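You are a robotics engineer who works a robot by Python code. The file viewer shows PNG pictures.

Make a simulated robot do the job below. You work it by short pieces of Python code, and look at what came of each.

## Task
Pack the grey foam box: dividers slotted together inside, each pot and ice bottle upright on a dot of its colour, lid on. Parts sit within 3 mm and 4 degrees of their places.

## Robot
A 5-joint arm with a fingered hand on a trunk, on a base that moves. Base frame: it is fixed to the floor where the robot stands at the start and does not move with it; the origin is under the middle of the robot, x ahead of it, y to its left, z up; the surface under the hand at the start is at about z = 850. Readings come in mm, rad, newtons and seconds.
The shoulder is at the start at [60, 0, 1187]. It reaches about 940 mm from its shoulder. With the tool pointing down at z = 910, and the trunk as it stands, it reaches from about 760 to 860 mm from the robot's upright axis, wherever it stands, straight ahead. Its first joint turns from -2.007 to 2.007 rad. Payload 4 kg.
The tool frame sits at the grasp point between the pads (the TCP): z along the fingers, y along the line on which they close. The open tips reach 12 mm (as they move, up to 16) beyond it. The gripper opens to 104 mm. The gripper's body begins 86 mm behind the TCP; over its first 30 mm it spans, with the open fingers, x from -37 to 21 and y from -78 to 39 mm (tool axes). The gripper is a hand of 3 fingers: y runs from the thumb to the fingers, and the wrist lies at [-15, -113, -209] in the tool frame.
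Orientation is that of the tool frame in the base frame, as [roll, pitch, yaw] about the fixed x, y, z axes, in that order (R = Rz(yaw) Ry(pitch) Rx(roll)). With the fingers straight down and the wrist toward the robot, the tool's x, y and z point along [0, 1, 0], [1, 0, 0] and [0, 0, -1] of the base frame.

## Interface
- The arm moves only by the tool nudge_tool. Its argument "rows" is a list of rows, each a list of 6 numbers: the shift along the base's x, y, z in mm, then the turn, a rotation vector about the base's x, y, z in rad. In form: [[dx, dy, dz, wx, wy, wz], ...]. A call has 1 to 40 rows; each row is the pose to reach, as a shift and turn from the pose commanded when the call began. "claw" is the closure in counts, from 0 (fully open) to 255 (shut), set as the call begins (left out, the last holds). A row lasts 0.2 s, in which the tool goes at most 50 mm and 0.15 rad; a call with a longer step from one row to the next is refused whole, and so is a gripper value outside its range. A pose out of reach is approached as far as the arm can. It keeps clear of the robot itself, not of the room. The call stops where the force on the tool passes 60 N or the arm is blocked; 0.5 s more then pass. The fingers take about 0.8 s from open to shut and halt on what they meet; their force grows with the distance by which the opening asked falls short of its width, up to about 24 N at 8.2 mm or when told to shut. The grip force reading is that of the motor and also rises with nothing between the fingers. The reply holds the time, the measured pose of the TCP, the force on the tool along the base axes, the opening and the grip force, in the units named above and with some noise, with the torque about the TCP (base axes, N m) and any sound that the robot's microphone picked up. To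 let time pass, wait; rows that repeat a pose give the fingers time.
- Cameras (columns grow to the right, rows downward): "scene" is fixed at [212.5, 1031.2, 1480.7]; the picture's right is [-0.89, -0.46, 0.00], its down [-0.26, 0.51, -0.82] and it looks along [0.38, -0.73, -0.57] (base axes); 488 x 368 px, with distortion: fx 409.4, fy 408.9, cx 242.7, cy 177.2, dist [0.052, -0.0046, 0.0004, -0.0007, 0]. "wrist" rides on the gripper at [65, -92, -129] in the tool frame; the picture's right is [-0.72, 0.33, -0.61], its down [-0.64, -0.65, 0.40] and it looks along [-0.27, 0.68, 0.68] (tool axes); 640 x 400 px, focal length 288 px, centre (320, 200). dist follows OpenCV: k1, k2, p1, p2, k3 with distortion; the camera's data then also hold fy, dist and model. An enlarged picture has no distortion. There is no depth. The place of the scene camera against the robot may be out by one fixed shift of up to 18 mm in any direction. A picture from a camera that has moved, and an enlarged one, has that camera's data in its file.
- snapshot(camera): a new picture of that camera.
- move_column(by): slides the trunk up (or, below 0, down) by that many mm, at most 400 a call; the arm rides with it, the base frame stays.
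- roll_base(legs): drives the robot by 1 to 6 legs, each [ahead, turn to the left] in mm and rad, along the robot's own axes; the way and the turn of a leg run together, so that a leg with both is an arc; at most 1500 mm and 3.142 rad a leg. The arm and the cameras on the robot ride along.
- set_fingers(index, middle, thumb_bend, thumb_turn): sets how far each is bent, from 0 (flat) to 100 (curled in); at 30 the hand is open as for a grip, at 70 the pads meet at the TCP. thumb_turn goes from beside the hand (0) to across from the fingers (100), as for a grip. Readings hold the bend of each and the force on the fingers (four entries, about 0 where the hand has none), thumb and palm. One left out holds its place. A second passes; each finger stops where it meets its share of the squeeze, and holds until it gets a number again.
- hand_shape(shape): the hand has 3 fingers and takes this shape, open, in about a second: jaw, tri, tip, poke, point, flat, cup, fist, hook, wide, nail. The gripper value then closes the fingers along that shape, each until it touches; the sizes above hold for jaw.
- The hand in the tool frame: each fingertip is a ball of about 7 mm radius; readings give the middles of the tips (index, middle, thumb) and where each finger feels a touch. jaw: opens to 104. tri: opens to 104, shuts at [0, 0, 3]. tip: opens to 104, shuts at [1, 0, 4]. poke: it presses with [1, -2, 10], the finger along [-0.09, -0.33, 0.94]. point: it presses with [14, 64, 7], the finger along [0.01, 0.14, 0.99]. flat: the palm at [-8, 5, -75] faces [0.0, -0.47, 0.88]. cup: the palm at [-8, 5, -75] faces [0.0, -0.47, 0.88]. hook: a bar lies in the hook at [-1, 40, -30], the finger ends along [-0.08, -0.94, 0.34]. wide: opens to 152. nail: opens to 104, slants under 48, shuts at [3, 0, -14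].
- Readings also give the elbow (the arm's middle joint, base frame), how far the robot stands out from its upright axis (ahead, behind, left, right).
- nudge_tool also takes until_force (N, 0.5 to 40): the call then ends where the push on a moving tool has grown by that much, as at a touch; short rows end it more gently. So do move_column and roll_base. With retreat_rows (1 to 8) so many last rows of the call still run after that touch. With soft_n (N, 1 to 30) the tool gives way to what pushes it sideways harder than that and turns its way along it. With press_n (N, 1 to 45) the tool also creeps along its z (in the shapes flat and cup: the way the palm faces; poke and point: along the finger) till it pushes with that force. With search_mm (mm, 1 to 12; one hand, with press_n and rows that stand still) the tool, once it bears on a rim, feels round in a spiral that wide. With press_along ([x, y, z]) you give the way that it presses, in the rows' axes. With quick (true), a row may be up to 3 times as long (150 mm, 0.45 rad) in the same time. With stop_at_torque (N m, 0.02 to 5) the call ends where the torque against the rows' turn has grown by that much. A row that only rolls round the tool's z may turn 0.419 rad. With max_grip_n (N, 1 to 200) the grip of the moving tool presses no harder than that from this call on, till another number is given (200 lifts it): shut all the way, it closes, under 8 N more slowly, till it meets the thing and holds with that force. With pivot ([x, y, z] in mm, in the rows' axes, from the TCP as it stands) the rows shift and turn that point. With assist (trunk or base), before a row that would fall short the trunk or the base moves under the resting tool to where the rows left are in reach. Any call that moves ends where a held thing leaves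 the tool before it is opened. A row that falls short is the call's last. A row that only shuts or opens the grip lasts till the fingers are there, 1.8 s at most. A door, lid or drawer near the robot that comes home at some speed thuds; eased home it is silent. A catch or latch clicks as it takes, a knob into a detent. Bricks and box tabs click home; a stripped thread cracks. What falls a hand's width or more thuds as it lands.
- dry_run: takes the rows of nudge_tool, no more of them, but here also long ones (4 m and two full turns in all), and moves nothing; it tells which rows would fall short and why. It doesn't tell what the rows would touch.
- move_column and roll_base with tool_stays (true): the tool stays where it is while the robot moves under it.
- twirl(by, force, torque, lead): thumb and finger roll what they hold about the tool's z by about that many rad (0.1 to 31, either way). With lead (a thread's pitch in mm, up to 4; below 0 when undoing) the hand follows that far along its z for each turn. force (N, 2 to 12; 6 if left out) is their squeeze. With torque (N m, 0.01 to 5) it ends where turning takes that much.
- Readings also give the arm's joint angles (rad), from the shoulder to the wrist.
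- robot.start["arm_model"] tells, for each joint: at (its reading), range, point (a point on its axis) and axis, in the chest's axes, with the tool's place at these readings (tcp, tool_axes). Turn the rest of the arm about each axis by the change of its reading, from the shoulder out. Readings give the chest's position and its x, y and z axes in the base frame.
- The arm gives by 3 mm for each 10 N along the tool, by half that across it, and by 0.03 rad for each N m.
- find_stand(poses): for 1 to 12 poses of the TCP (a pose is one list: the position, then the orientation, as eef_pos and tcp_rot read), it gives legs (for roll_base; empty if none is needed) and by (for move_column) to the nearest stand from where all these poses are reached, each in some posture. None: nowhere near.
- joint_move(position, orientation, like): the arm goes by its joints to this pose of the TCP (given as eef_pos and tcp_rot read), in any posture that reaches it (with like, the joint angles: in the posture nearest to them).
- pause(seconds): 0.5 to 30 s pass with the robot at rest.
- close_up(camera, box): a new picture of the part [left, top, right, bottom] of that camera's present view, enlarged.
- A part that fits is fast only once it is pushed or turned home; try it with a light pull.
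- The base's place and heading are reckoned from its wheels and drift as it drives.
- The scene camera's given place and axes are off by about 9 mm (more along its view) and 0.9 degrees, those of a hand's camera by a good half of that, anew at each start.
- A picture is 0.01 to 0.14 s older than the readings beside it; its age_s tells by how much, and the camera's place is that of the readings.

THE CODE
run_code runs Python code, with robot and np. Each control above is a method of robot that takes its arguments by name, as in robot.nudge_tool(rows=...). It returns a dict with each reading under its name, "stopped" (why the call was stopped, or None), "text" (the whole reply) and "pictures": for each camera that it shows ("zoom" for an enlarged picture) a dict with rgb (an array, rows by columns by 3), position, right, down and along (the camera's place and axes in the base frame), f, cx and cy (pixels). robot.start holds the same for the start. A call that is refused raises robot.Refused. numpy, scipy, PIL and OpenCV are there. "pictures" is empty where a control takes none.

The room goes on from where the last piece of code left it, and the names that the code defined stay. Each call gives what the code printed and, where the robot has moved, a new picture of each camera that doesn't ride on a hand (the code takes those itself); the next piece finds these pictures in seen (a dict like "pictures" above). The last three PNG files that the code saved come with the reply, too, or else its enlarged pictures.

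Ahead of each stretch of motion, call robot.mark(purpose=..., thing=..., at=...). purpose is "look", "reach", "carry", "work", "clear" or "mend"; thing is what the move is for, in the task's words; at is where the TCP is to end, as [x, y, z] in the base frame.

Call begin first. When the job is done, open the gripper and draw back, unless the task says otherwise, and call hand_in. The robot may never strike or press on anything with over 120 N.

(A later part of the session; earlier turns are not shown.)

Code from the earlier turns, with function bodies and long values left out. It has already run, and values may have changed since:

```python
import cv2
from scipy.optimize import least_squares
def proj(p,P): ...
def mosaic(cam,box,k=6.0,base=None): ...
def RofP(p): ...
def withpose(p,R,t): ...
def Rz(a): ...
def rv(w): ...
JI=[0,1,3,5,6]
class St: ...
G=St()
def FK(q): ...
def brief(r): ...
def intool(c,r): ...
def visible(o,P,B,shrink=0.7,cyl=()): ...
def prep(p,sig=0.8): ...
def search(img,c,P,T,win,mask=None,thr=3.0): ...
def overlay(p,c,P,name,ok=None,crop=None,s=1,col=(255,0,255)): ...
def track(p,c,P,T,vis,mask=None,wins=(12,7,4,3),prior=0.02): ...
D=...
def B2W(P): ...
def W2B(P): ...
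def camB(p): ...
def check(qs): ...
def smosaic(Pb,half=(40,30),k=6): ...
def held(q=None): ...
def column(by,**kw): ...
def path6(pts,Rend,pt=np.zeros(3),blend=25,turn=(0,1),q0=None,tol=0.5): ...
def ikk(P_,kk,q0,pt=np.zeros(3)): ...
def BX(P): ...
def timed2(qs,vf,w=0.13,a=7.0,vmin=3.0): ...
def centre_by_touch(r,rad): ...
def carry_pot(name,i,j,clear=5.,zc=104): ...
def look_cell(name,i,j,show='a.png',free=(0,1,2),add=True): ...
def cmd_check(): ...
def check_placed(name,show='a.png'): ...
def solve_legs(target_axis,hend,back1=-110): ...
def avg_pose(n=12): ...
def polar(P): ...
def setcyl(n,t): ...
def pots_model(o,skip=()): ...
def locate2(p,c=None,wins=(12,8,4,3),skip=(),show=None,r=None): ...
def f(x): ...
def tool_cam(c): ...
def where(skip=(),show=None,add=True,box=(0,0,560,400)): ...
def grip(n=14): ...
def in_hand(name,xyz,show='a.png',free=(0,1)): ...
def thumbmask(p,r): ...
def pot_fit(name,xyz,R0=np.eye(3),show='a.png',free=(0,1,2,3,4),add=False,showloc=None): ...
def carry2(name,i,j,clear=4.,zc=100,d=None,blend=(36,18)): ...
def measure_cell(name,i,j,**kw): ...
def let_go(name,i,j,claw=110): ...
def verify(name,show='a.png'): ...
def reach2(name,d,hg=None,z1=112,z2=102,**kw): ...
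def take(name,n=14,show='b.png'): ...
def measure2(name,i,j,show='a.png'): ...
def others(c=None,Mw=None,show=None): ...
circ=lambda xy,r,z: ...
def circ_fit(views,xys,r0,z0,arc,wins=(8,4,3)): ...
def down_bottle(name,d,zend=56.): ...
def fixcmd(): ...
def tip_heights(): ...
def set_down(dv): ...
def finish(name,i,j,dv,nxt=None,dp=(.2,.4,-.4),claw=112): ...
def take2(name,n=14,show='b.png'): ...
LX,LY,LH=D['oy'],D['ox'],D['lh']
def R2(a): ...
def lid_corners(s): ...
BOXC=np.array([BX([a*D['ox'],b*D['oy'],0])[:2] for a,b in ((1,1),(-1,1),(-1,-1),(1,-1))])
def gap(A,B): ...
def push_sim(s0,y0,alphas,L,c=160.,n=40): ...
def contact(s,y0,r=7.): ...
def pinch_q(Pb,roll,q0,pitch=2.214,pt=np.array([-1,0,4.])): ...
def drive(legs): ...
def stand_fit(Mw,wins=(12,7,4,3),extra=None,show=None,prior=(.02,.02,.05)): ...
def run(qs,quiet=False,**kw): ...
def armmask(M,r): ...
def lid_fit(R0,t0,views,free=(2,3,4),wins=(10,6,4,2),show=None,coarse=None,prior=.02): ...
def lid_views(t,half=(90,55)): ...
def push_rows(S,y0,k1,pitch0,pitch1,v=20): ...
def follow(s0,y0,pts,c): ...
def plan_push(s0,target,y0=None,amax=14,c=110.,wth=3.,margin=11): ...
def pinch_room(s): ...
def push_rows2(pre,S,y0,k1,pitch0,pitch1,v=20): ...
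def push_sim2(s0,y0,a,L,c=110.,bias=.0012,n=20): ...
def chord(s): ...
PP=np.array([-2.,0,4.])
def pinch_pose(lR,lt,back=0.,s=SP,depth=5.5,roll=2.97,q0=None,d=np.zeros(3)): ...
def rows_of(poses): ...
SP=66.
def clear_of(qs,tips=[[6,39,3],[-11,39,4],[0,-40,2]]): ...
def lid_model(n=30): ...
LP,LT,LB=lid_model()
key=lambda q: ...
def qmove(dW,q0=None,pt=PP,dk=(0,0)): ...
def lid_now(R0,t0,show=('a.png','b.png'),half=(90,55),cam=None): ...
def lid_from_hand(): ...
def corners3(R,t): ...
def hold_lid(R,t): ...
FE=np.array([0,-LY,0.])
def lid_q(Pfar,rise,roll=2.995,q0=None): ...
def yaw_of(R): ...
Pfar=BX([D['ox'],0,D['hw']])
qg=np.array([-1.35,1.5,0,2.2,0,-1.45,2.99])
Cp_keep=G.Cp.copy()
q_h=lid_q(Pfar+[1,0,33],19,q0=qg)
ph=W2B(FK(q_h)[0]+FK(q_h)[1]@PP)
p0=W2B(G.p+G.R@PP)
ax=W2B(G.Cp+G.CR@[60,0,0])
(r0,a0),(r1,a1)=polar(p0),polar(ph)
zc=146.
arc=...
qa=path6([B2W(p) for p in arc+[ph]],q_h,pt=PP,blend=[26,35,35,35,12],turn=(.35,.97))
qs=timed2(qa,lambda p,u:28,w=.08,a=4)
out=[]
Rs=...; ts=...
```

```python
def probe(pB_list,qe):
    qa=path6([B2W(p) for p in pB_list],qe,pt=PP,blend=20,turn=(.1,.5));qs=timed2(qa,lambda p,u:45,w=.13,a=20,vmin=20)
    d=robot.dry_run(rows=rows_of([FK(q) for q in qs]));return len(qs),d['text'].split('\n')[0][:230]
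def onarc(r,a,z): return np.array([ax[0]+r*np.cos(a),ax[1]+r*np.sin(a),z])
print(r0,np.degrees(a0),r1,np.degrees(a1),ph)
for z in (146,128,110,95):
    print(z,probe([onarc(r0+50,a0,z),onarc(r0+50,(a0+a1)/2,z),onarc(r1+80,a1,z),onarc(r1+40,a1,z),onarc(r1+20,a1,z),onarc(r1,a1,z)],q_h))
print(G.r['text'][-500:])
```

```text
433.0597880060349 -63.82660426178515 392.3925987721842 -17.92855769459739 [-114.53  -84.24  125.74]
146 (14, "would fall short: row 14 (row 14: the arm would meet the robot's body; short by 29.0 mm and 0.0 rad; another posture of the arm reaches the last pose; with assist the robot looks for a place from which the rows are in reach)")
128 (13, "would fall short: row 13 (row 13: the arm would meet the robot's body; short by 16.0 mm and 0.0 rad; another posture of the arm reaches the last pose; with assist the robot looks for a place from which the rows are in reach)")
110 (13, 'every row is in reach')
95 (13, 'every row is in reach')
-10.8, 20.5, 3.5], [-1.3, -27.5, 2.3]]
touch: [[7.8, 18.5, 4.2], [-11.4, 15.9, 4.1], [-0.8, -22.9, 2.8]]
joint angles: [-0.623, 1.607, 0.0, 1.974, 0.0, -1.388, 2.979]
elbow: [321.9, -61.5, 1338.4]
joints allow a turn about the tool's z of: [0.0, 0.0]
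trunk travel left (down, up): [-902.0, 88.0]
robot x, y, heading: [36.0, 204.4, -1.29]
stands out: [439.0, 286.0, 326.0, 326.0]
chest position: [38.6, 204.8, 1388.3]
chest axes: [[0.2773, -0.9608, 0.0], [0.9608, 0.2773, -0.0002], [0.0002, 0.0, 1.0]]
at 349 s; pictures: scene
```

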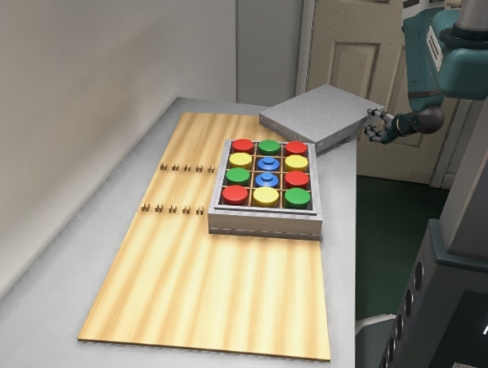

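```python
r=column(85);print(r['fingertips'],r['chest position'],G.Cp)
q_h=lid_q(Pfar+[1,0,33],19,q0=qg);ph=W2B(FK(q_h)[0]+FK(q_h)[1]@PP);p0=W2B(G.p+G.R@PP)
(r0,a0),(r1,a1)=polar(p0),polar(ph);zc=142.
arc=[onarc(r0+(r1-r0)*u,a0+(a1-a0)*u,zc) for u in (0.02,.25,.5,.75,.98)]
qa=path6([B2W(p) for p in arc+[ph]],q_h,pt=PP,blend=[18,35,35,35,12],turn=(.2,.97))
qs=timed2(qa,lambda p,u:28,w=.08,a=4)
out=[]
for q in qs:
    R,t=held(q);C=corners3(R,t);s=np.array([t[0],t[1],np.radians(yaw_of(R))]);out.append([gap(lid_corners(s),BOXC),C[:,2].min(),q[3]*100,q[5]*100])
print(np.round(out).T)
Rn,tn=lid_now(*held(),show=('a.png','b.png'));print('corners now',corners3(Rn,tn).round(1).tolist())
ok=check(qs)
```

```text
t 350.8 stopped None | pos [390.1, -128.1, 980.1] cmd [ 389.9 -127.9  980.5] | F [-0.9, -0.1, -0.9] T [0.02, 0.08, -0.01] | open 30.8 grip 18.0 [13.1, 6.2, 0.0, 0.0, 18.7, 0.0] | q [-0.623, 1.604, 0.0, 1.981, 0.0, -1.391, 2.979] {'touch': [[7.1, 18.5, 3.5], [-10.7, 15.6, 3.6], [0.8, -22.6, 2.8]]}
[[6.7, 22.7, 3.9], [-10.8, 20.5, 3.5], [0.1, -28.4, 2.8]] [38.8, 203.7, 1470.7] [  39.06  204.31 1477.6 ]
[[  28.   25.   17.    2.  -17.  -40.  -66.  -94. -122. -150. -178. -206. -233. -252. -248. -244. -240. -239. -238.]
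 [  93.  100.  109.  111.  111.  111.  111.  110.  110.  109.  108.  107.  106.  106.  105.  105.  100.   93.   89.]
 [ 198.  201.  204.  205.  206.  206.  207.  208.  209.  210.  211.  212.  213.  213.  214.  214.  213.  211.  209.]
 [-138. -139. -139. -140. -141. -142. -142. -142. -142. -142. -142. -142. -142. -142. -142. -142. -142. -142. -142.]]
lid centre [-157.58 -371.74   99.15] yaw 44.45 tilt [1.35 0.42] [199] 0.32
lid centre [-159.31 -370.24   98.11] yaw 44.45 tilt [1.35 0.42] [90] 0.48
lid centre [-158.85 -370.41   98.58] yaw 44.64 tilt [1.   0.44] [89] 0.18
in tool: pinch point [-1.4  -2.75  2.44] normal [ 113. -993.   19.] edge [-971. -114. -208.]
tips in lid [[55.0, -5.1, -5.2], [72.2, -8.4, -5.0], [67.4, -5.7, 44.4]]
corners now [[-131.9, -180.2, 97.1], [-349.6, -393.7, 103.8], [-183.3, -563.3, 101.2], [34.4, -349.8, 94.5]]
19 rows: every row is in reach
at 351 s; pictures: scene, a.png, b.png
```

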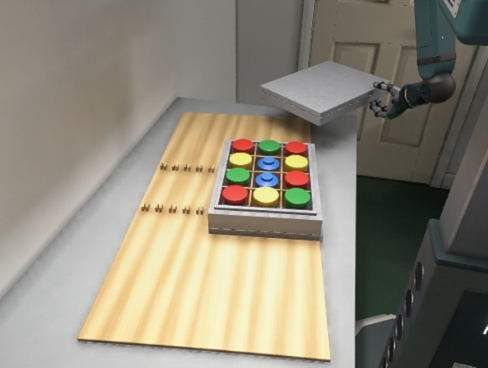

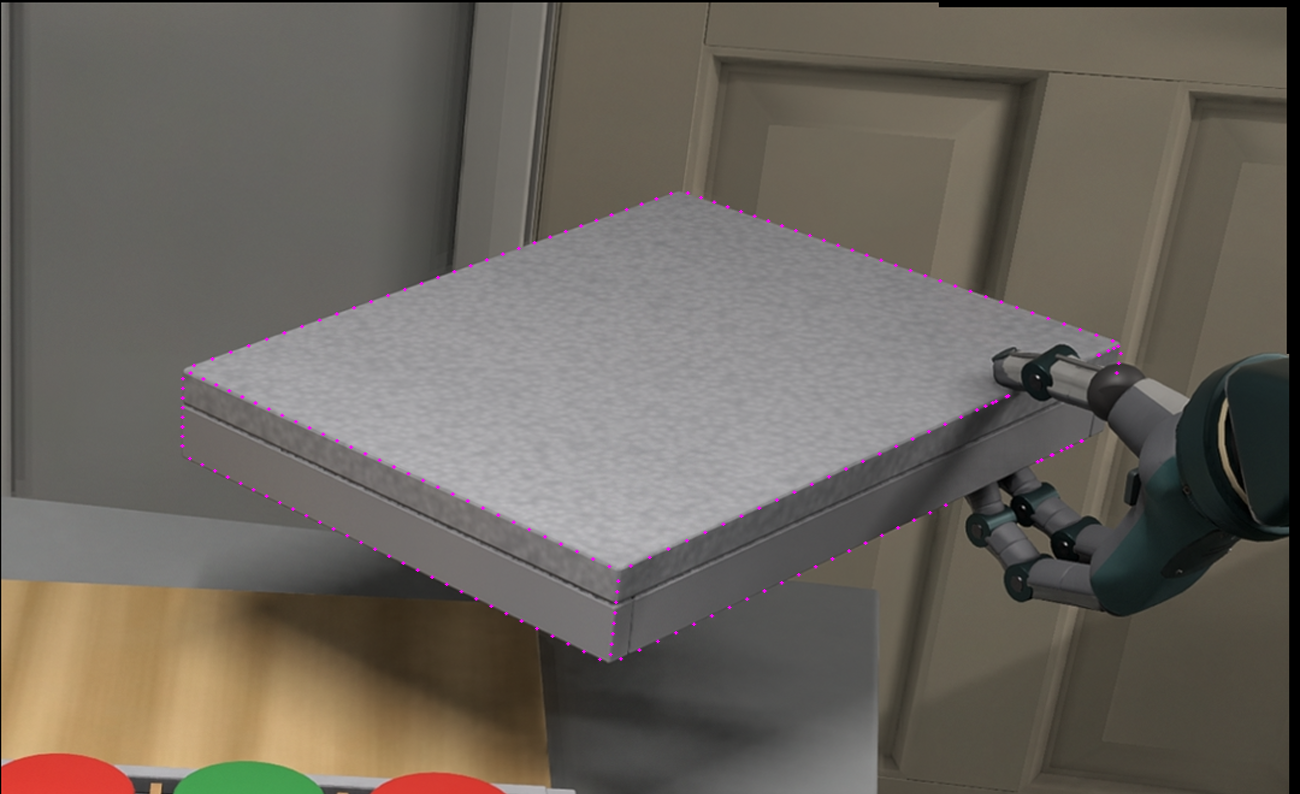

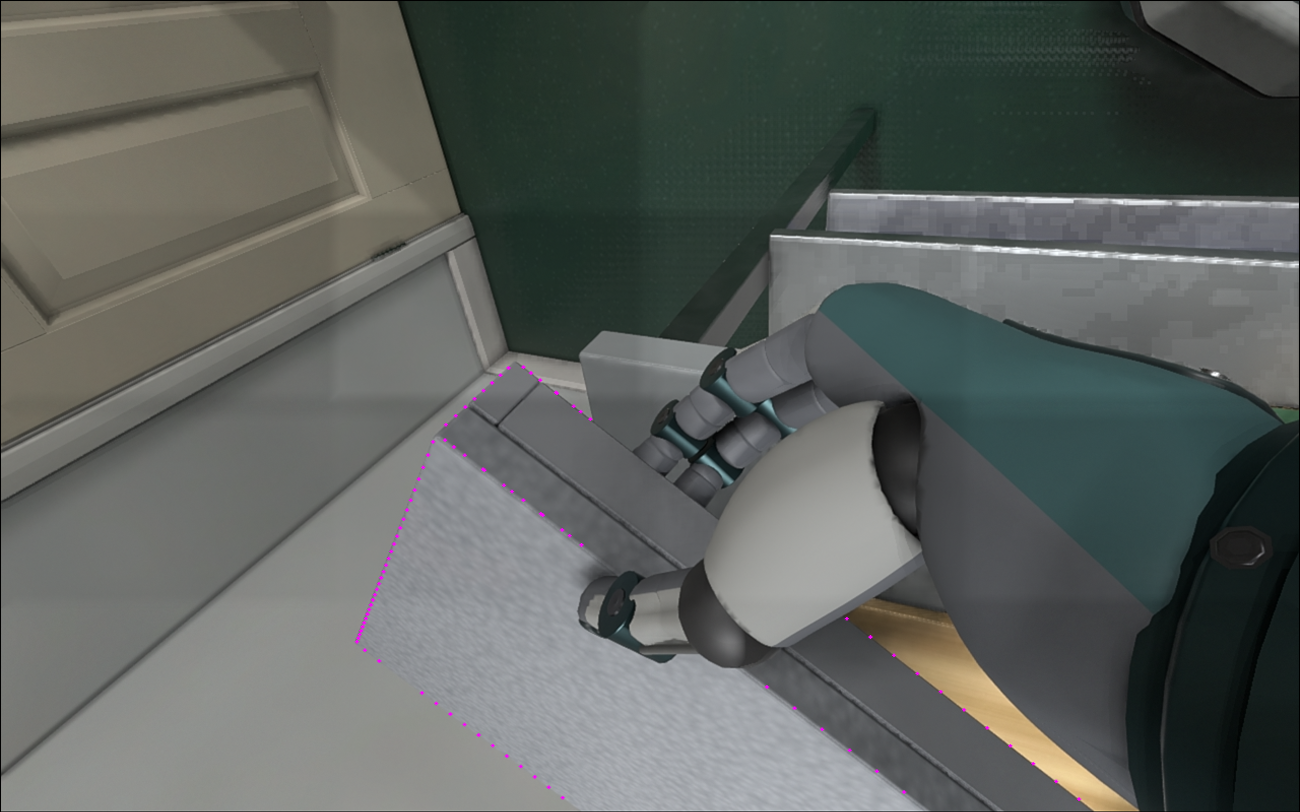

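```python
hold_lid(Rn,tn)
def lid_q(Pfar,rise,side=0.,q0=None):
    """far bottom edge's middle at Pfar, its right end higher than its left by side; near edge higher by rise"""
    q=(G.q if q0 is None else q0).copy();pt=G.ot+G.oR@FE*G.sc;k=key(q).copy()
    for n in range(12):
        q,e=ikk(B2W(Pfar),k,q,pt);R,t=held(q);k[0]+=(rise-(R@[0,2*LY,0])[2])/250;k[1]=min(2.995,k[1]+((R@[-2*LX,0,0])[2]-side)/300)
    assert e<.1;return q
q_h=lid_q(Pfar+[1,0,33],19,side=1.,q0=qg);R,t=held(q_h);print(q_h,'yaw',yaw_of(R),corners3(R,t).round(1).tolist())
ph=W2B(FK(q_h)[0]+FK(q_h)[1]@PP);(r1,a1)=polar(ph)
arc=[onarc(r0+(r1-r0)*u,a0+(a1-a0)*u,zc) for u in (0.02,.25,.5,.75,.98)]
qa=path6([B2W(p) for p in arc+[ph]],q_h,pt=PP,blend=[18,35,35,35,12],turn=(.2,.97))
qs=timed2(qa,lambda p,u:28,w=.08,a=4);print([round(corners3(*held(q))[:,2].min()) for q in qs])
if check(qs):
    r=run(qs);print(r['fingertips'])
    Rs,ts=lid_now(*held(),half=(95,75));print('corners',corners3(Rs,ts).round(1).tolist());print('planned',corners3(*held()).round(1).tolist())
```

```text
[-1.42  1.58  0.    2.09  0.   -1.4   2.98] yaw 90.26831560624662 [[-121.4, 151.1, 110.1], [-120.0, -153.9, 111.1], [116.8, -152.8, 92.1], [115.3, 152.2, 91.1]]
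[99, 107, 115, 118, 118, 118, 117, 116, 115, 113, 111, 110, 108, 107, 107, 106, 102, 95, 91]
19 rows: every row is in reach
t 355.0 stopped None | pos [447.5, 189.6, 988.8] cmd [448.4 189.1 988.8] | F [0.4, 0.3, 0.0] T [-0.02, 0.03, 0.01] | open 30.8 grip 18.4 [12.3, 5.0, 0.0, 0.0, 16.9, 0.0] | q [-1.421, 1.569, 0.0, 2.108, 0.0, -1.412, 2.976] {'touch': [[5.3, 18.3, 4.4], [-11.3, 14.6, 4.3], [0.7, -22.5, 2.7]], "joints allow a turn about the tool's z of": [0.0, 0.0]}
[[5.0, 22.0, 4.2], [-11.0, 20.1, 2.9], [2.2, -28.3, 2.5]]
lid centre [ -2.49  -2.34 102.14] yaw 90.09 tilt [ 4.78 -0.06] [162] 0.3
lid centre [ -5.8    0.62 102.08] yaw 90.09 tilt [ 4.78 -0.06] [81] 0.88
lid centre [ -3.21   0.84 103.84] yaw 90.41 tilt [ 4.3  -1.66] [92] 0.12
in tool: pinch point [-1.28 -3.16  2.29] normal [ 142. -990.   23.] edge [-967. -144. -210.]
tips in lid [[56.0, -5.8, -4.8], [71.9, -7.9, -5.3], [66.2, -5.2, 44.1]]
corners [[-121.1, 150.0, 112.2], [-120.6, -155.0, 111.9], [116.1, -154.6, 92.1], [115.6, 150.4, 92.4]]
planned [[-121.4, 151.1, 110.1], [-120.0, -153.9, 111.1], [116.8, -152.8, 92.1], [115.3, 152.2, 91.1]]
at 355 s; pictures: scene, a.png, b.png
```

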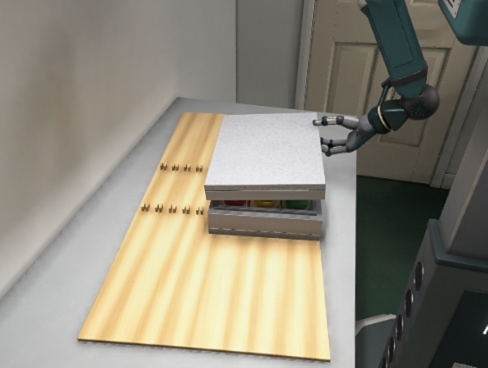

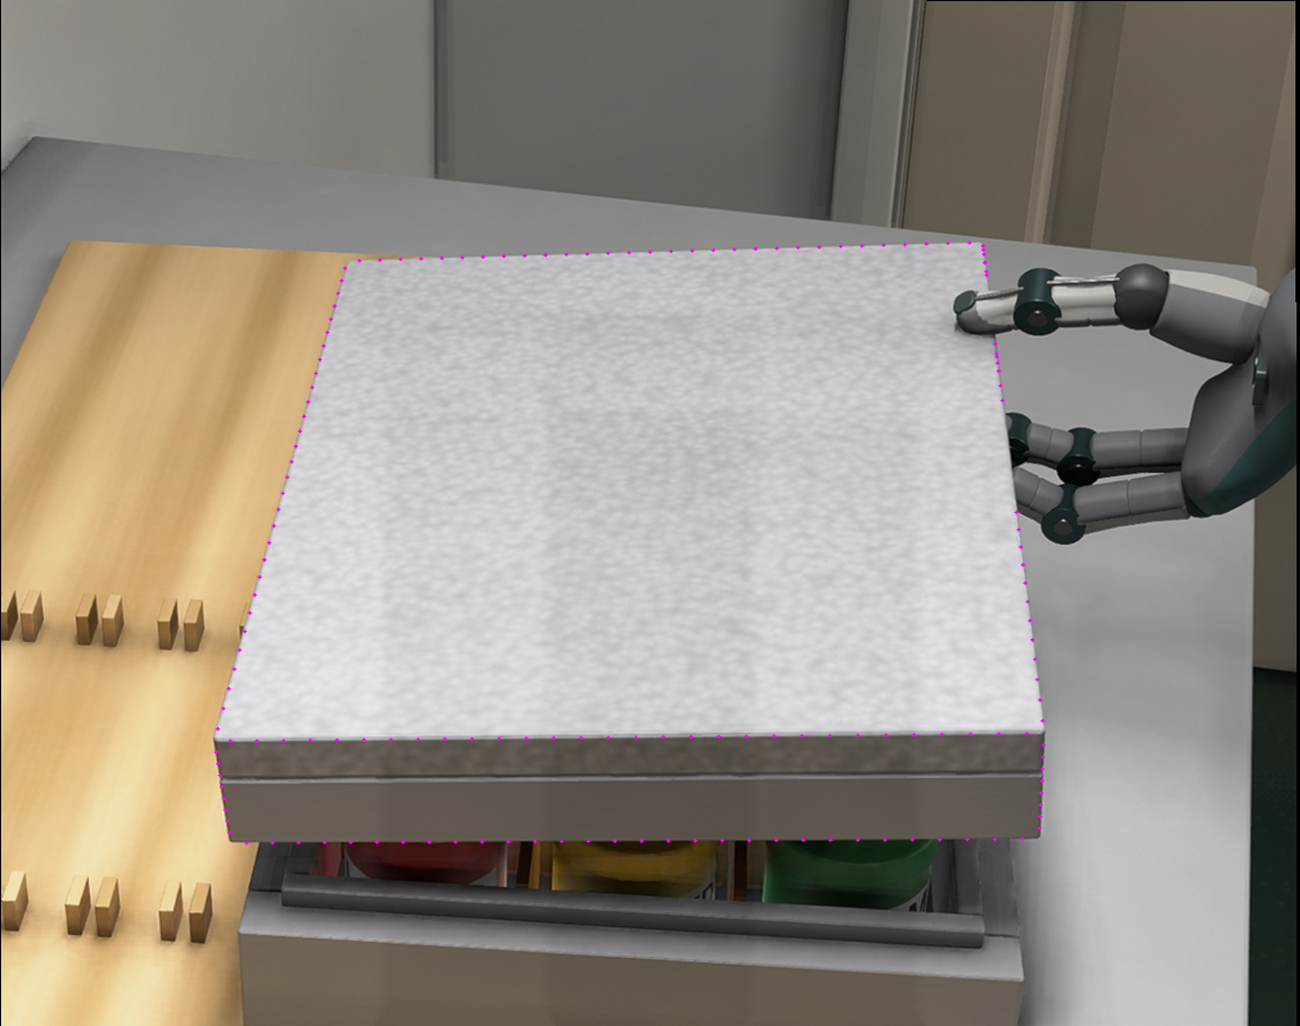

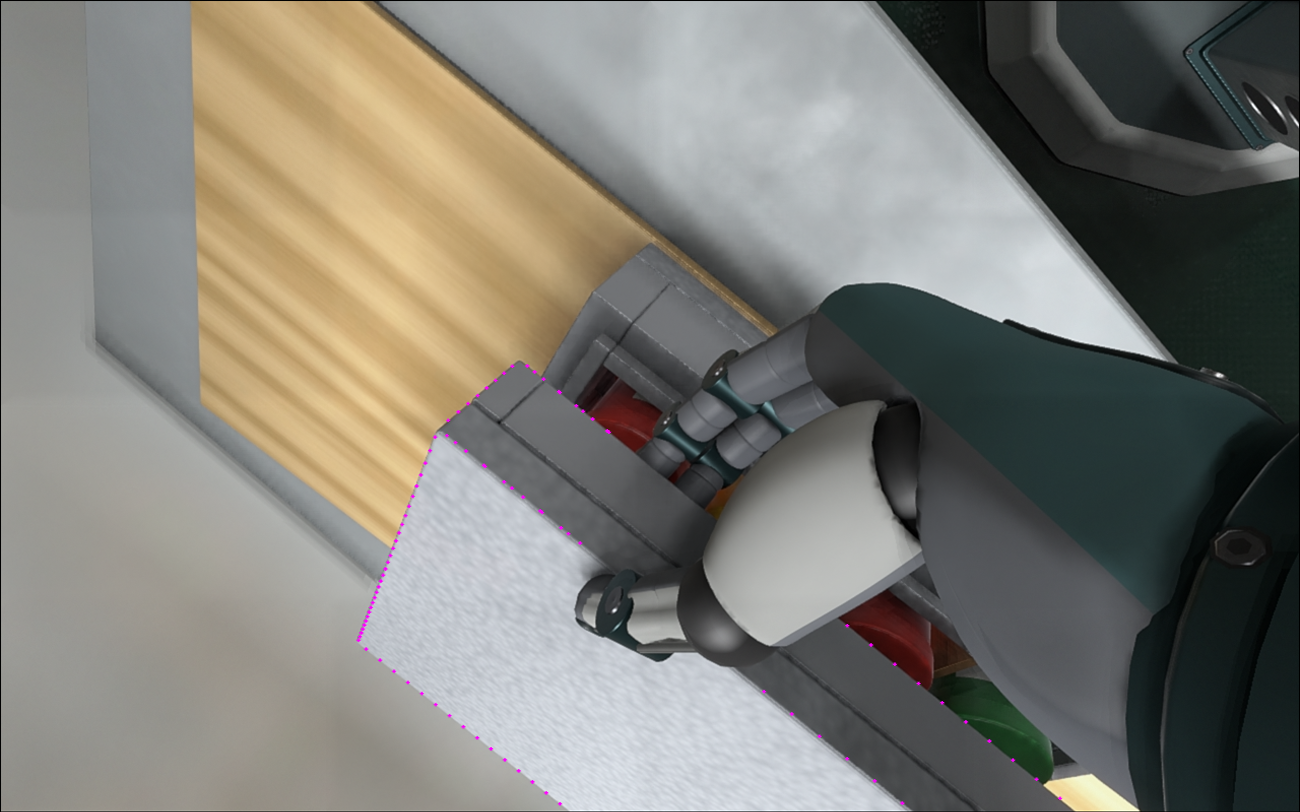

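```python
def box_edges():
    P=[];T=[]
    def line(a,b,n):
        a=np.array(a,float);b=np.array(b,float);u=np.linspace(.02,.98,n)[:,None];P.append(a+(b-a)*u);T.append(np.tile((b-a)/np.linalg.norm(b-a),(n,1)))
    for x,y,z in ((D['ox'],D['oy'],D['hw']),(D['lx'],D['ly'],D['hl']),(D['ix'],D['iy'],D['hl']),(D['lx'],D['ly'],D['hw']),(D['ox'],D['oy'],0)):
        C=[[x,y,z],[-x,y,z],[-x,-y,z],[x,-y,z]]
        for i in range(4): line(C[i],C[(i+1)%4],70 if z>0 else 40)
    for a,b in ((1,1),(-1,1),(-1,-1),(1,-1)): line([a*D['ox'],b*D['oy'],4],[a*D['ox'],b*D['oy'],55],14)
    ox,oy,lx,ly,ix,iy,hw,hl=[D[k] for k in ('ox','oy','lx','ly','ix','iy','hw','hl')]
    B=[([-ox,-oy,0],[ox,oy,hw]),([-lx,-ly,hw-2],[-ix,ly,hl]),([ix,-ly,hw-2],[lx,ly,hl]),([-lx,-ly,hw-2],[lx,-iy,hl]),([-lx,iy,hw-2],[lx,ly,hl])]
    return np.vstack(P),np.vstack(T),B
BP,BT,BB=box_edges()
def fingermask(p,r):
    m=thumbmask(p,r).astype(np.uint8);c=intool(p,r)
    for tip,base in zip(r['fingertips'][:2],([8,31,-78],[-11,31,-78])):
        tip=np.array(tip);base=np.array(base,float);mid=tip*.6+base*.4+[0,14,0]
        for a,b in ((tip,mid),(mid,base)):
            for u in np.linspace(0,1,8):
                X=a+(b-a)*u;uv=proj(c,X)[0];cv2.circle(m,(int(uv[0]),int(uv[1])),int(p['f']*11/((X-c['position'])@c['along'])*1.15),1,-1)
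    return m>0
def joint_fit(R0,t0,show=True,wins=(12,8,5,3,2),k=3):
    Ms=smosaic([-3,0,70],half=(75,75));Mw=mosaic('wrist',[130,70,520,400],k=k);c0=camB(Mw);ms=armmask(Ms,G.r);mw=fingermask(Mw,G.r)
    x=np.zeros(15)
    def un(x):
        bR,bt=Rz(x[12]/150)@G.boxR,G.boxt+[x[13],x[14],0]
        return rv(x[:3]/150)@R0,t0+x[3:6],withpose(c0,rv(x[6:9]/200)@RofP(c0),c0['position']+x[9:12]),bR,bt
    def inimg(c,X,m):
        uv=proj(c,X).round().astype(int);ok=(uv[:,0]>0)&(uv[:,0]<m.shape[1])&(uv[:,1]>0)&(uv[:,1]<m.shape[0])&((X-c['position'])@c['along']>20);ok[ok]&=~m[uv[ok,1],uv[ok,0]];return ok
    for w in wins:
        R,t,cw,bR,bt=un(x);obs=[]
        for iv,(p,c,m) in enumerate(((Ms,Ms,ms),(Mw,cw,mw))):
            X=LP@R.T+t;ok,uv,n=search(prep(p),c,X,LT@R.T,w,m,thr=2.5)
            ok&=visible(R.T@(c['position']-t),LP,LB,shrink=.25)&visible(bR.T@(c['position']-bt),(X-bt)@bR,BB,shrink=1.5)&inimg(c,X,m);obs.append((iv,0,ok,uv[ok],n[ok]))
            X=BP@bR.T+bt;ok,uv,n=search(prep(p),c,X,BT@bR.T,min(w,8),m,thr=2.)
            ok&=visible(bR.T@(c['position']-bt),BP,BB,shrink=.25)&visible(R.T@(c['position']-t),(X-t)@R,[([-LX-2,-LY-2,-1],[LX+2,LY+2,LH+1])],shrink=0)&visible(c['position'],X,[],cyl=G.cyl.values())&inimg(c,X,m);obs.append((iv,1,ok,uv[ok],n[ok]))
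        def f(x):
            R,t,cw,bR,bt=un(x);e=[x[:6]*.02,x[6:9]*.5,x[9:12]*.3,x[12:]*3]
            for iv,kind,ok,uv,n in obs:
                if ok.any(): e.append(((proj((Ms,cw)[iv],LP[ok]@R.T+t if kind==0 else BP[ok]@bR.T+bt)-uv)*n).sum(1))
            return np.concatenate(e)
        s=least_squares(f,x,loss='cauchy',f_scale=max(.6,w/5));x=s.x
    R,t,cw,bR,bt=un(x);rR,rt=bR.T@R,bR.T@(t-bt)
    print('points',[int(o[2].sum()) for o in obs],np.median(np.abs(s.fun)).round(2),'camera moved',x[6:12].round(1),'box moved',x[12:].round(2))
    print('lid against box: yaw %.2f'%(yaw_of(rR)-90),'corners (near-left, near-right, far-right, far-left) off the ledge corners',(corners3(rR,rt)-np.array([[-1,1,0],[-1,-1,0],[1,-1,0],[1,1,0]])*[D['ox'],D['oy'],0]-[0,0,D['hw']]).round(1).tolist())
    if show:
        for iv,(p,c,nm) in enumerate(((Ms,Ms,'a.png'),(Mw,cw,'b.png'))): overlay(p,c,np.vstack([(LP@R.T+t)[obs[2*iv][2]],(BP@bR.T+bt)[obs[2*iv+1][2]]]),nm,s=1.2 if iv==0 else 1)
    G.lR,G.lt=R,t;G.cw=cw;G.rel=(rR,rt);G.Mw,G.Ms=Mw,Ms
    p,Rt=tool_cam(cw);G.tipsb=(np.array(G.r['fingertips'])@Rt.T/G.sc+p-bt)@bR;print('tips against box',G.tipsb.round(1).tolist());return R,t
R_,t_=joint_fit(Rs,ts);R_,t_=joint_fit(R_,t_,wins=(5,3,2))
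```

```text
points [153, 387, 83, 89] 0.56 camera moved [-3.3  0.5 -1.7  2.6  4.1  1.7] box moved [ 0.58  0.71 -0.1 ]
lid against box: yaw -0.54 corners (near-left, near-right, far-right, far-left) off the ledge corners [[1.7, 2.9, 56.2], [-1.2, 2.9, 55.2], [-2.1, 0.7, 35.0], [0.8, 0.7, 36.0]]
tips against box [[-110.7, -94.3, 105.6], [-108.5, -78.4, 105.3], [-107.5, -84.7, 154.6]]
points [155, 390, 61, 84] 0.55 camera moved [-0.7 -0.7 -1.5  0.2  1.7  0.1] box moved [ 0.19  0.08 -0.  ]
lid against box: yaw -0.42 corners (near-left, near-right, far-right, far-left) off the ledge corners [[2.2, 1.9, 55.9], [-0.0, 1.9, 55.1], [-0.9, 0.2, 34.5], [1.3, 0.2, 35.4]]
tips against box [[-111.5, -95.1, 105.1], [-109.4, -79.2, 104.9], [-108.6, -86.2, 154.2]]
at 355 s; pictures: a.png, b.png
```

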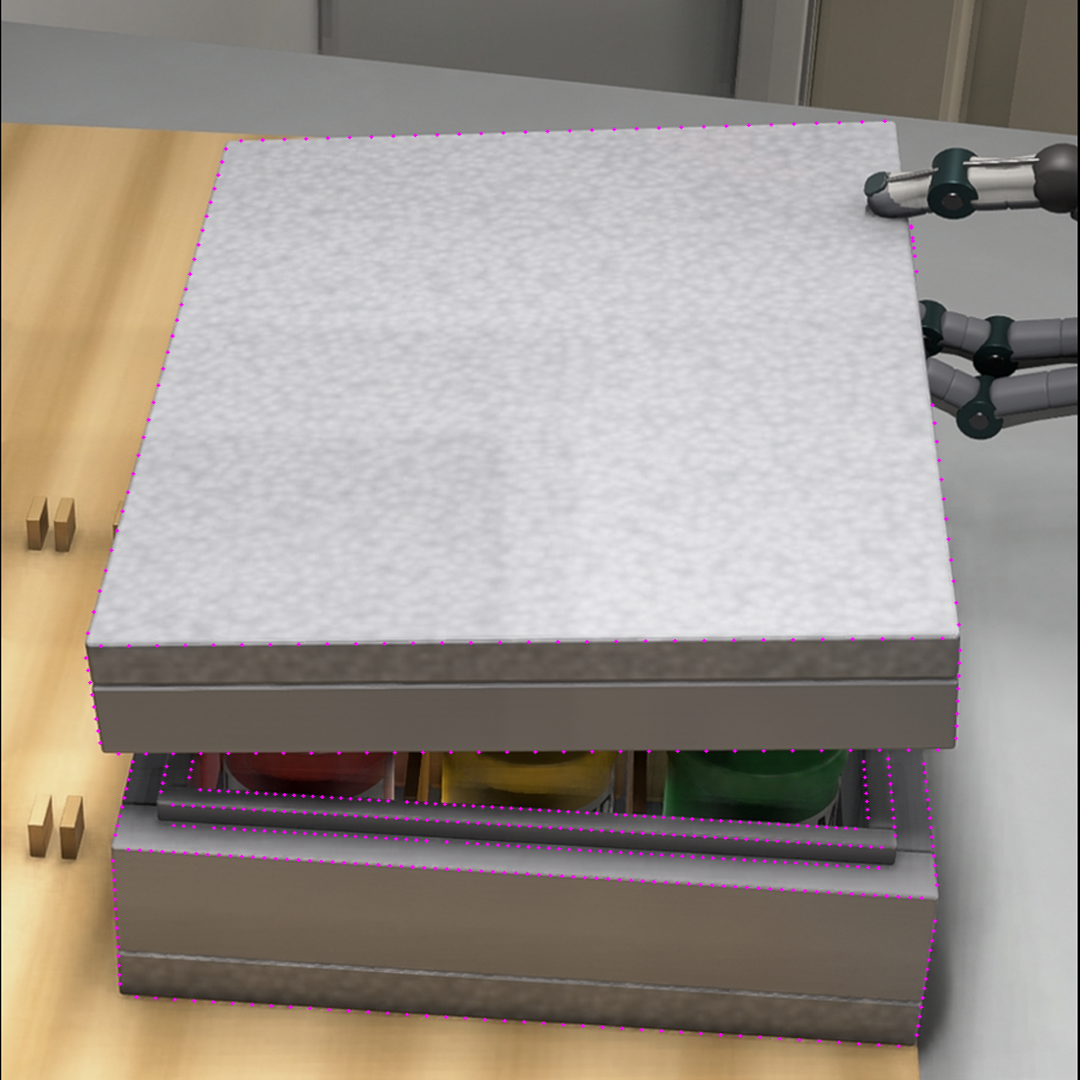

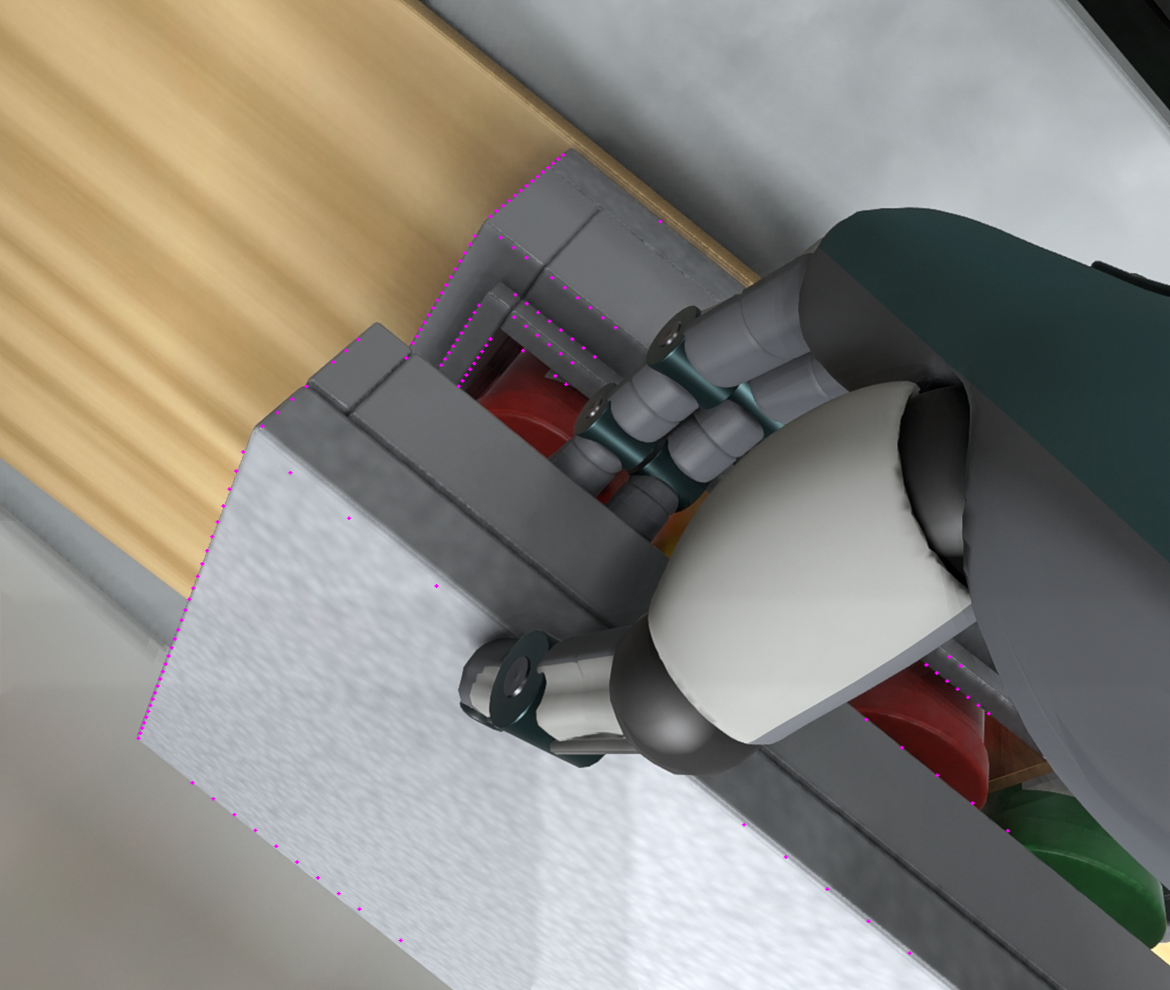

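```python
def joint_fit(R0,t0,show=True,k=3,dims=False):
    Ms=smosaic([-3,0,70],half=(75,75));Mw=mosaic('wrist',[130,70,520,400],k=k);c0=camB(Mw);ms=armmask(Ms,G.r);mw=fingermask(Mw,G.r);G.Mw,G.Ms=Mw,Ms
    def inimg(c,X,m):
        uv=proj(c,X).round().astype(int);ok=(uv[:,0]>0)&(uv[:,0]<m.shape[1])&(uv[:,1]>0)&(uv[:,1]<m.shape[0])&((X-c['position'])@c['along']>20);ok[ok]&=~m[uv[ok,1],uv[ok,0]];return ok
    import io,contextlib
    with contextlib.redirect_stdout(io.StringIO()):
        Rs,ts=lid_fit(R0,t0,[(Ms,Ms,ms)],free=(0,1,2,3,4,5),wins=(12,8,5,3,2),prior=.1)
        pw,Rtw=tool_cam(c0);Rw,tw=(Rtw@G.iR,pw+Rtw@G.it/G.sc) if G.inhand else (Rs,ts)
        Rw,tw=lid_fit(Rw,tw,[(Mw,c0,mw)],free=(3,4,5),wins=(16,12,8,5),prior=.05);Rw,tw=lid_fit(Rw,tw,[(Mw,c0,mw)],free=(0,1,2,3,4,5),wins=(8,5,3,2),prior=.1)
    G.iR,G.it=Rtw.T@Rw,Rtw.T@(tw-pw)*G.sc
    bR,bt=G.boxR,G.boxt;obs=[]
    for iv,(p,c,m,R,t) in enumerate(((Ms,Ms,ms,Rs,ts),(Mw,c0,mw,Rw,tw))):
        X=LP@R.T+t;ok,uv,n=search(prep(p),c,X,LT@R.T,3,m,thr=2.)
        ok&=visible(R.T@(c['position']-t),LP,LB,shrink=.25)&visible(bR.T@(c['position']-bt),(X-bt)@bR,BB,shrink=1.5)&inimg(c,X,m);obs.append((iv,0,ok,uv[ok],n[ok]))
        X=BP@bR.T+bt;vis=visible(bR.T@(c['position']-bt),BP,BB,shrink=.25)&visible(R.T@(c['position']-t),(X-t)@R,[([-LX-2,-LY-2,-2],[LX+2,LY+2,LH+1])],shrink=0)&visible(c['position'],X,[],cyl=G.cyl.values())&inimg(c,X,m)
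        if iv: c=track(p,c,X,BT@bR.T,vis,m,(10,7,5,3),prior=.3)[0]
        ok,uv,n=search(prep(p),c,X,BT@bR.T,3,m,thr=2.);ok&=vis;obs.append((iv,1,ok,uv[ok],n[ok]))
    def un(x): return rv(x[:3]/150)@Rs,ts+x[3:6],withpose(c0,rv(x[6:9]/200)@RofP(c0),c0['position']+x[9:12]),Rz(x[12]/150)@G.boxR,G.boxt+[x[13],x[14],0]
    def f(x,parts=False):
        R,t,cw,bR,bt=un(x);e=[x[:6]*.02,x[6:9]*.7,x[9:12]*.4,x[12:15]*3,x[15:]*(.5 if dims else 50)];L=LP*(1+x[15:]/[LX,LY,LH])
        for iv,kind,ok,uv,n in obs: e.append(((proj((Ms,cw)[iv],L[ok]@R.T+t if kind==0 else BP[ok]@bR.T+bt)-uv)*n).sum(1))
        return e[5:] if parts else np.concatenate(e)
    x=np.zeros(18)
    for fs in (10,3,1): x=least_squares(f,x,loss='soft_l1' if fs>1 else 'cauchy',f_scale=fs).x
    R,t,cw,bR,bt=un(x);rR,rt=bR.T@R,bR.T@(t-bt)
    print('points',[int(o[2].sum()) for o in obs],[float(np.median(np.abs(e)).round(2)) for e in f(x,True) if len(e)],'camera moved',x[6:12].round(1),'box moved',x[12:15].round(2),'size',x[15:].round(2))
    G.off=corners3(rR,rt)-np.array([[-1,1,0],[-1,-1,0],[1,-1,0],[1,1,0]])*[D['ox'],D['oy'],0]-[0,0,D['hw']]
    print('lid against box: yaw %.2f'%(yaw_of(rR)-90),'corners (near-left, near-right, far-right, far-left)',G.off.round(1).tolist())
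    if show:
        for iv,(p,c,nm) in enumerate(((Ms,Ms,'a.png'),(Mw,cw,'b.png'))): overlay(p,c,np.vstack([(LP@R.T+t)[obs[2*iv][2]],(BP@bR.T+bt)[obs[2*iv+1][2]]]),nm,s=1.2 if iv==0 else 1)
    G.lR,G.lt=R,t;G.cw=cw;G.rel=(rR,rt)
    p,Rt=tool_cam(cw);G.tipsb=(np.array(G.r['fingertips'])@Rt.T/G.sc+p-bt)@bR;print('tips against box',G.tipsb.round(1).tolist());return R,t
G.inhand=True
R_,t_=joint_fit(Rs,ts,dims=True,show=False);R_,t_=joint_fit(Rs,ts)
```

```text
points [163, 392, 93, 88] [0.31, 0.73, 0.31, 0.8] camera moved [-4.   2.  -1.7  1.9  5.1  5.4] box moved [ 0.57  0.54 -0.25] size [ 0.87 -0.68 -0.47]
lid against box: yaw -0.42 corners (near-left, near-right, far-right, far-left) [[2.0, 3.6, 57.8], [-0.2, 3.7, 55.3], [-1.1, 2.1, 35.4], [1.2, 2.1, 37.8]]
tips against box [[-112.3, -93.6, 108.2], [-110.1, -77.7, 107.8], [-108.7, -83.9, 157.1]]
points [163, 391, 93, 88] [0.33, 0.74, 0.29, 1.02] camera moved [-4.9  2.  -1.7  2.   6.   5.3] box moved [ 0.6   0.54 -0.24] size [ 0.   -0.52 -0.3 ]
lid against box: yaw -0.46 corners (near-left, near-right, far-right, far-left) [[2.1, 3.2, 56.7], [-0.4, 3.2, 55.4], [-1.2, 1.3, 35.3], [1.3, 1.3, 36.6]]
tips against box [[-112.2, -93.3, 108.1], [-110.0, -77.5, 107.6], [-108.7, -83.4, 157.0]]
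at 355 s; pictures: a.png, b.png
```

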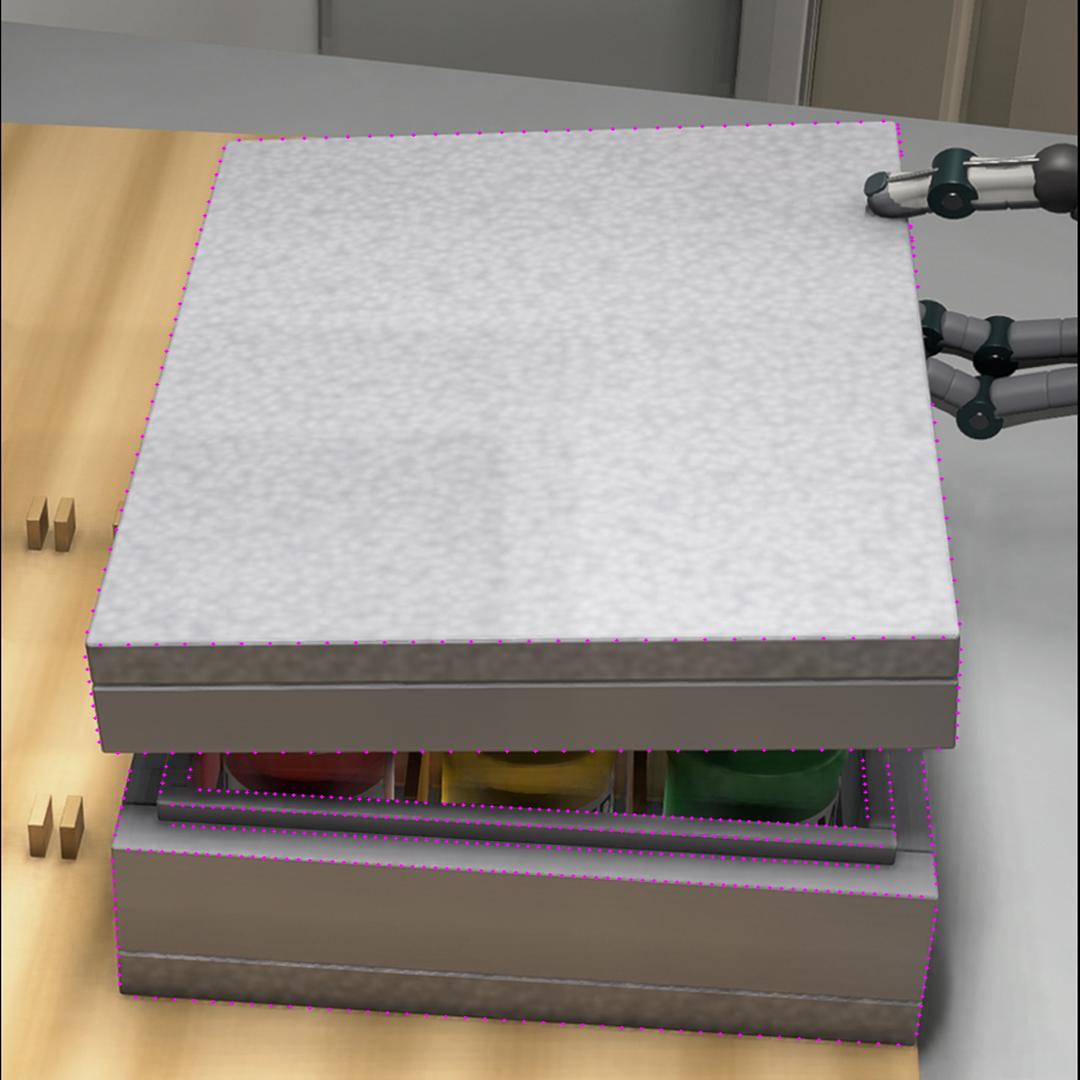

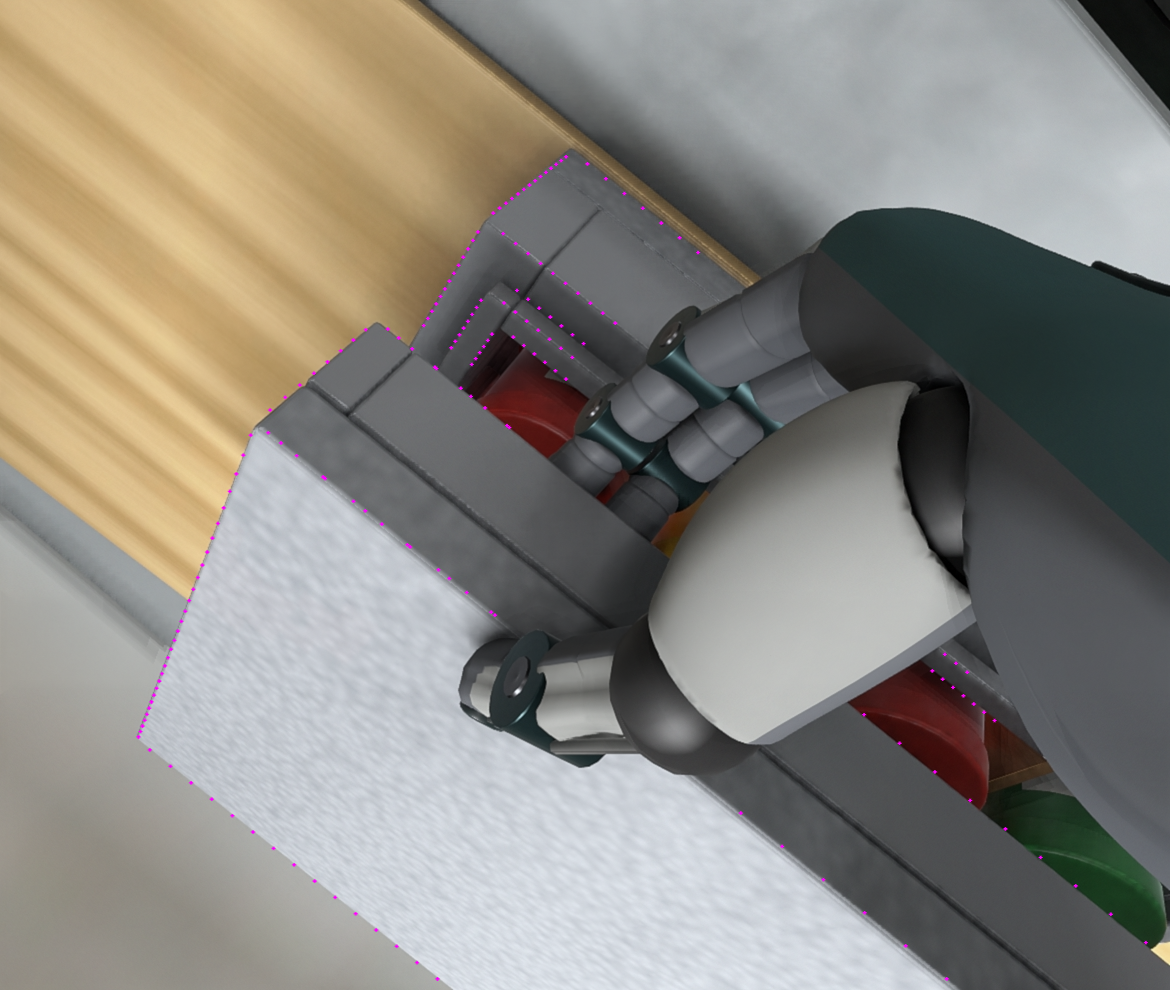

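```python
for sec in (2.,.6):
    r=robot.pause(seconds=sec);G.r=r;G.log.append(r);brief(r);print(r['fingertips'])
    R_,t_=joint_fit(Rs,ts);print('normal in tool',(G.iR[:,2]*1000).round())
```

```text
t 357.0 stopped None | pos [447.6, 189.5, 989.0] cmd [448.4 189.1 988.8] | F [0.5, -0.2, -0.3] T [-0.08, 0.03, 0.02] | open 30.2 grip 18.6 [11.9, 6.0, 0.0, 0.1, 17.5, 0.0] | q [-1.419, 1.567, 0.0, 2.11, 0.0, -1.41, 2.976] {'mean force': [-0.05, 0.11, -0.41], 'touch': [[5.8, 18.6, 4.4], [-9.9, 16.3, 3.3], [-0.5, -23.1, 3.5]]}
[[6.1, 22.7, 3.7], [-10.4, 21.2, 4.3], [0.0, -27.9, 3.1]]
points [162, 393, 93, 90] [0.35, 0.67, 0.26, 0.69] camera moved [-0.4  1.2 -0.2  1.3  0.7  3.5] box moved [ 0.12  0.11 -0.24] size [-0.   -0.28 -0.01]
lid against box: yaw -0.16 corners (near-left, near-right, far-right, far-left) [[1.9, 1.1, 54.8], [1.1, 1.1, 54.4], [0.2, 0.4, 34.6], [1.1, 0.4, 34.9]]
tips against box [[-112.5, -96.0, 106.9], [-108.5, -80.0, 106.2], [-107.4, -84.1, 155.8]]
normal in tool [ 116. -993.   20.]
t 357.6 stopped None | pos [447.6, 189.5, 988.9] cmd [448.4 189.1 988.8] | F [-0.4, -0.8, -1.1] T [-0.09, 0.03, -0.01] | open 30.2 grip 18.1 [11.9, 5.9, 0.0, 0.1, 17.5, 0.1] | q [-1.419, 1.567, 0.0, 2.11, 0.0, -1.41, 2.976] {'mean force': [-0.32, -0.09, -0.34], 'touch': [[6.5, 18.2, 3.8], [-10.0, 16.0, 4.3], [0.4, -23.3, 3.2]]}
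[[6.1, 22.7, 3.7], [-10.4, 21.2, 4.3], [0.0, -27.9, 3.1]]
points [162, 393, 93, 90] [0.36, 0.67, 0.26, 0.71] camera moved [-0.5  1.2 -0.3  1.3  0.7  3.5] box moved [ 0.14  0.11 -0.24] size [-0.   -0.27 -0.01]
lid against box: yaw -0.17 corners (near-left, near-right, far-right, far-left) [[2.0, 1.1, 54.6], [1.1, 1.1, 54.5], [0.2, 0.4, 34.6], [1.2, 0.4, 34.8]]
tips against box [[-112.5, -96.0, 106.8], [-108.5, -80.0, 106.1], [-107.4, -84.1, 155.8]]
normal in tool [ 116. -993.   20.]
at 358 s; pictures: scene, a.png, b.png
```

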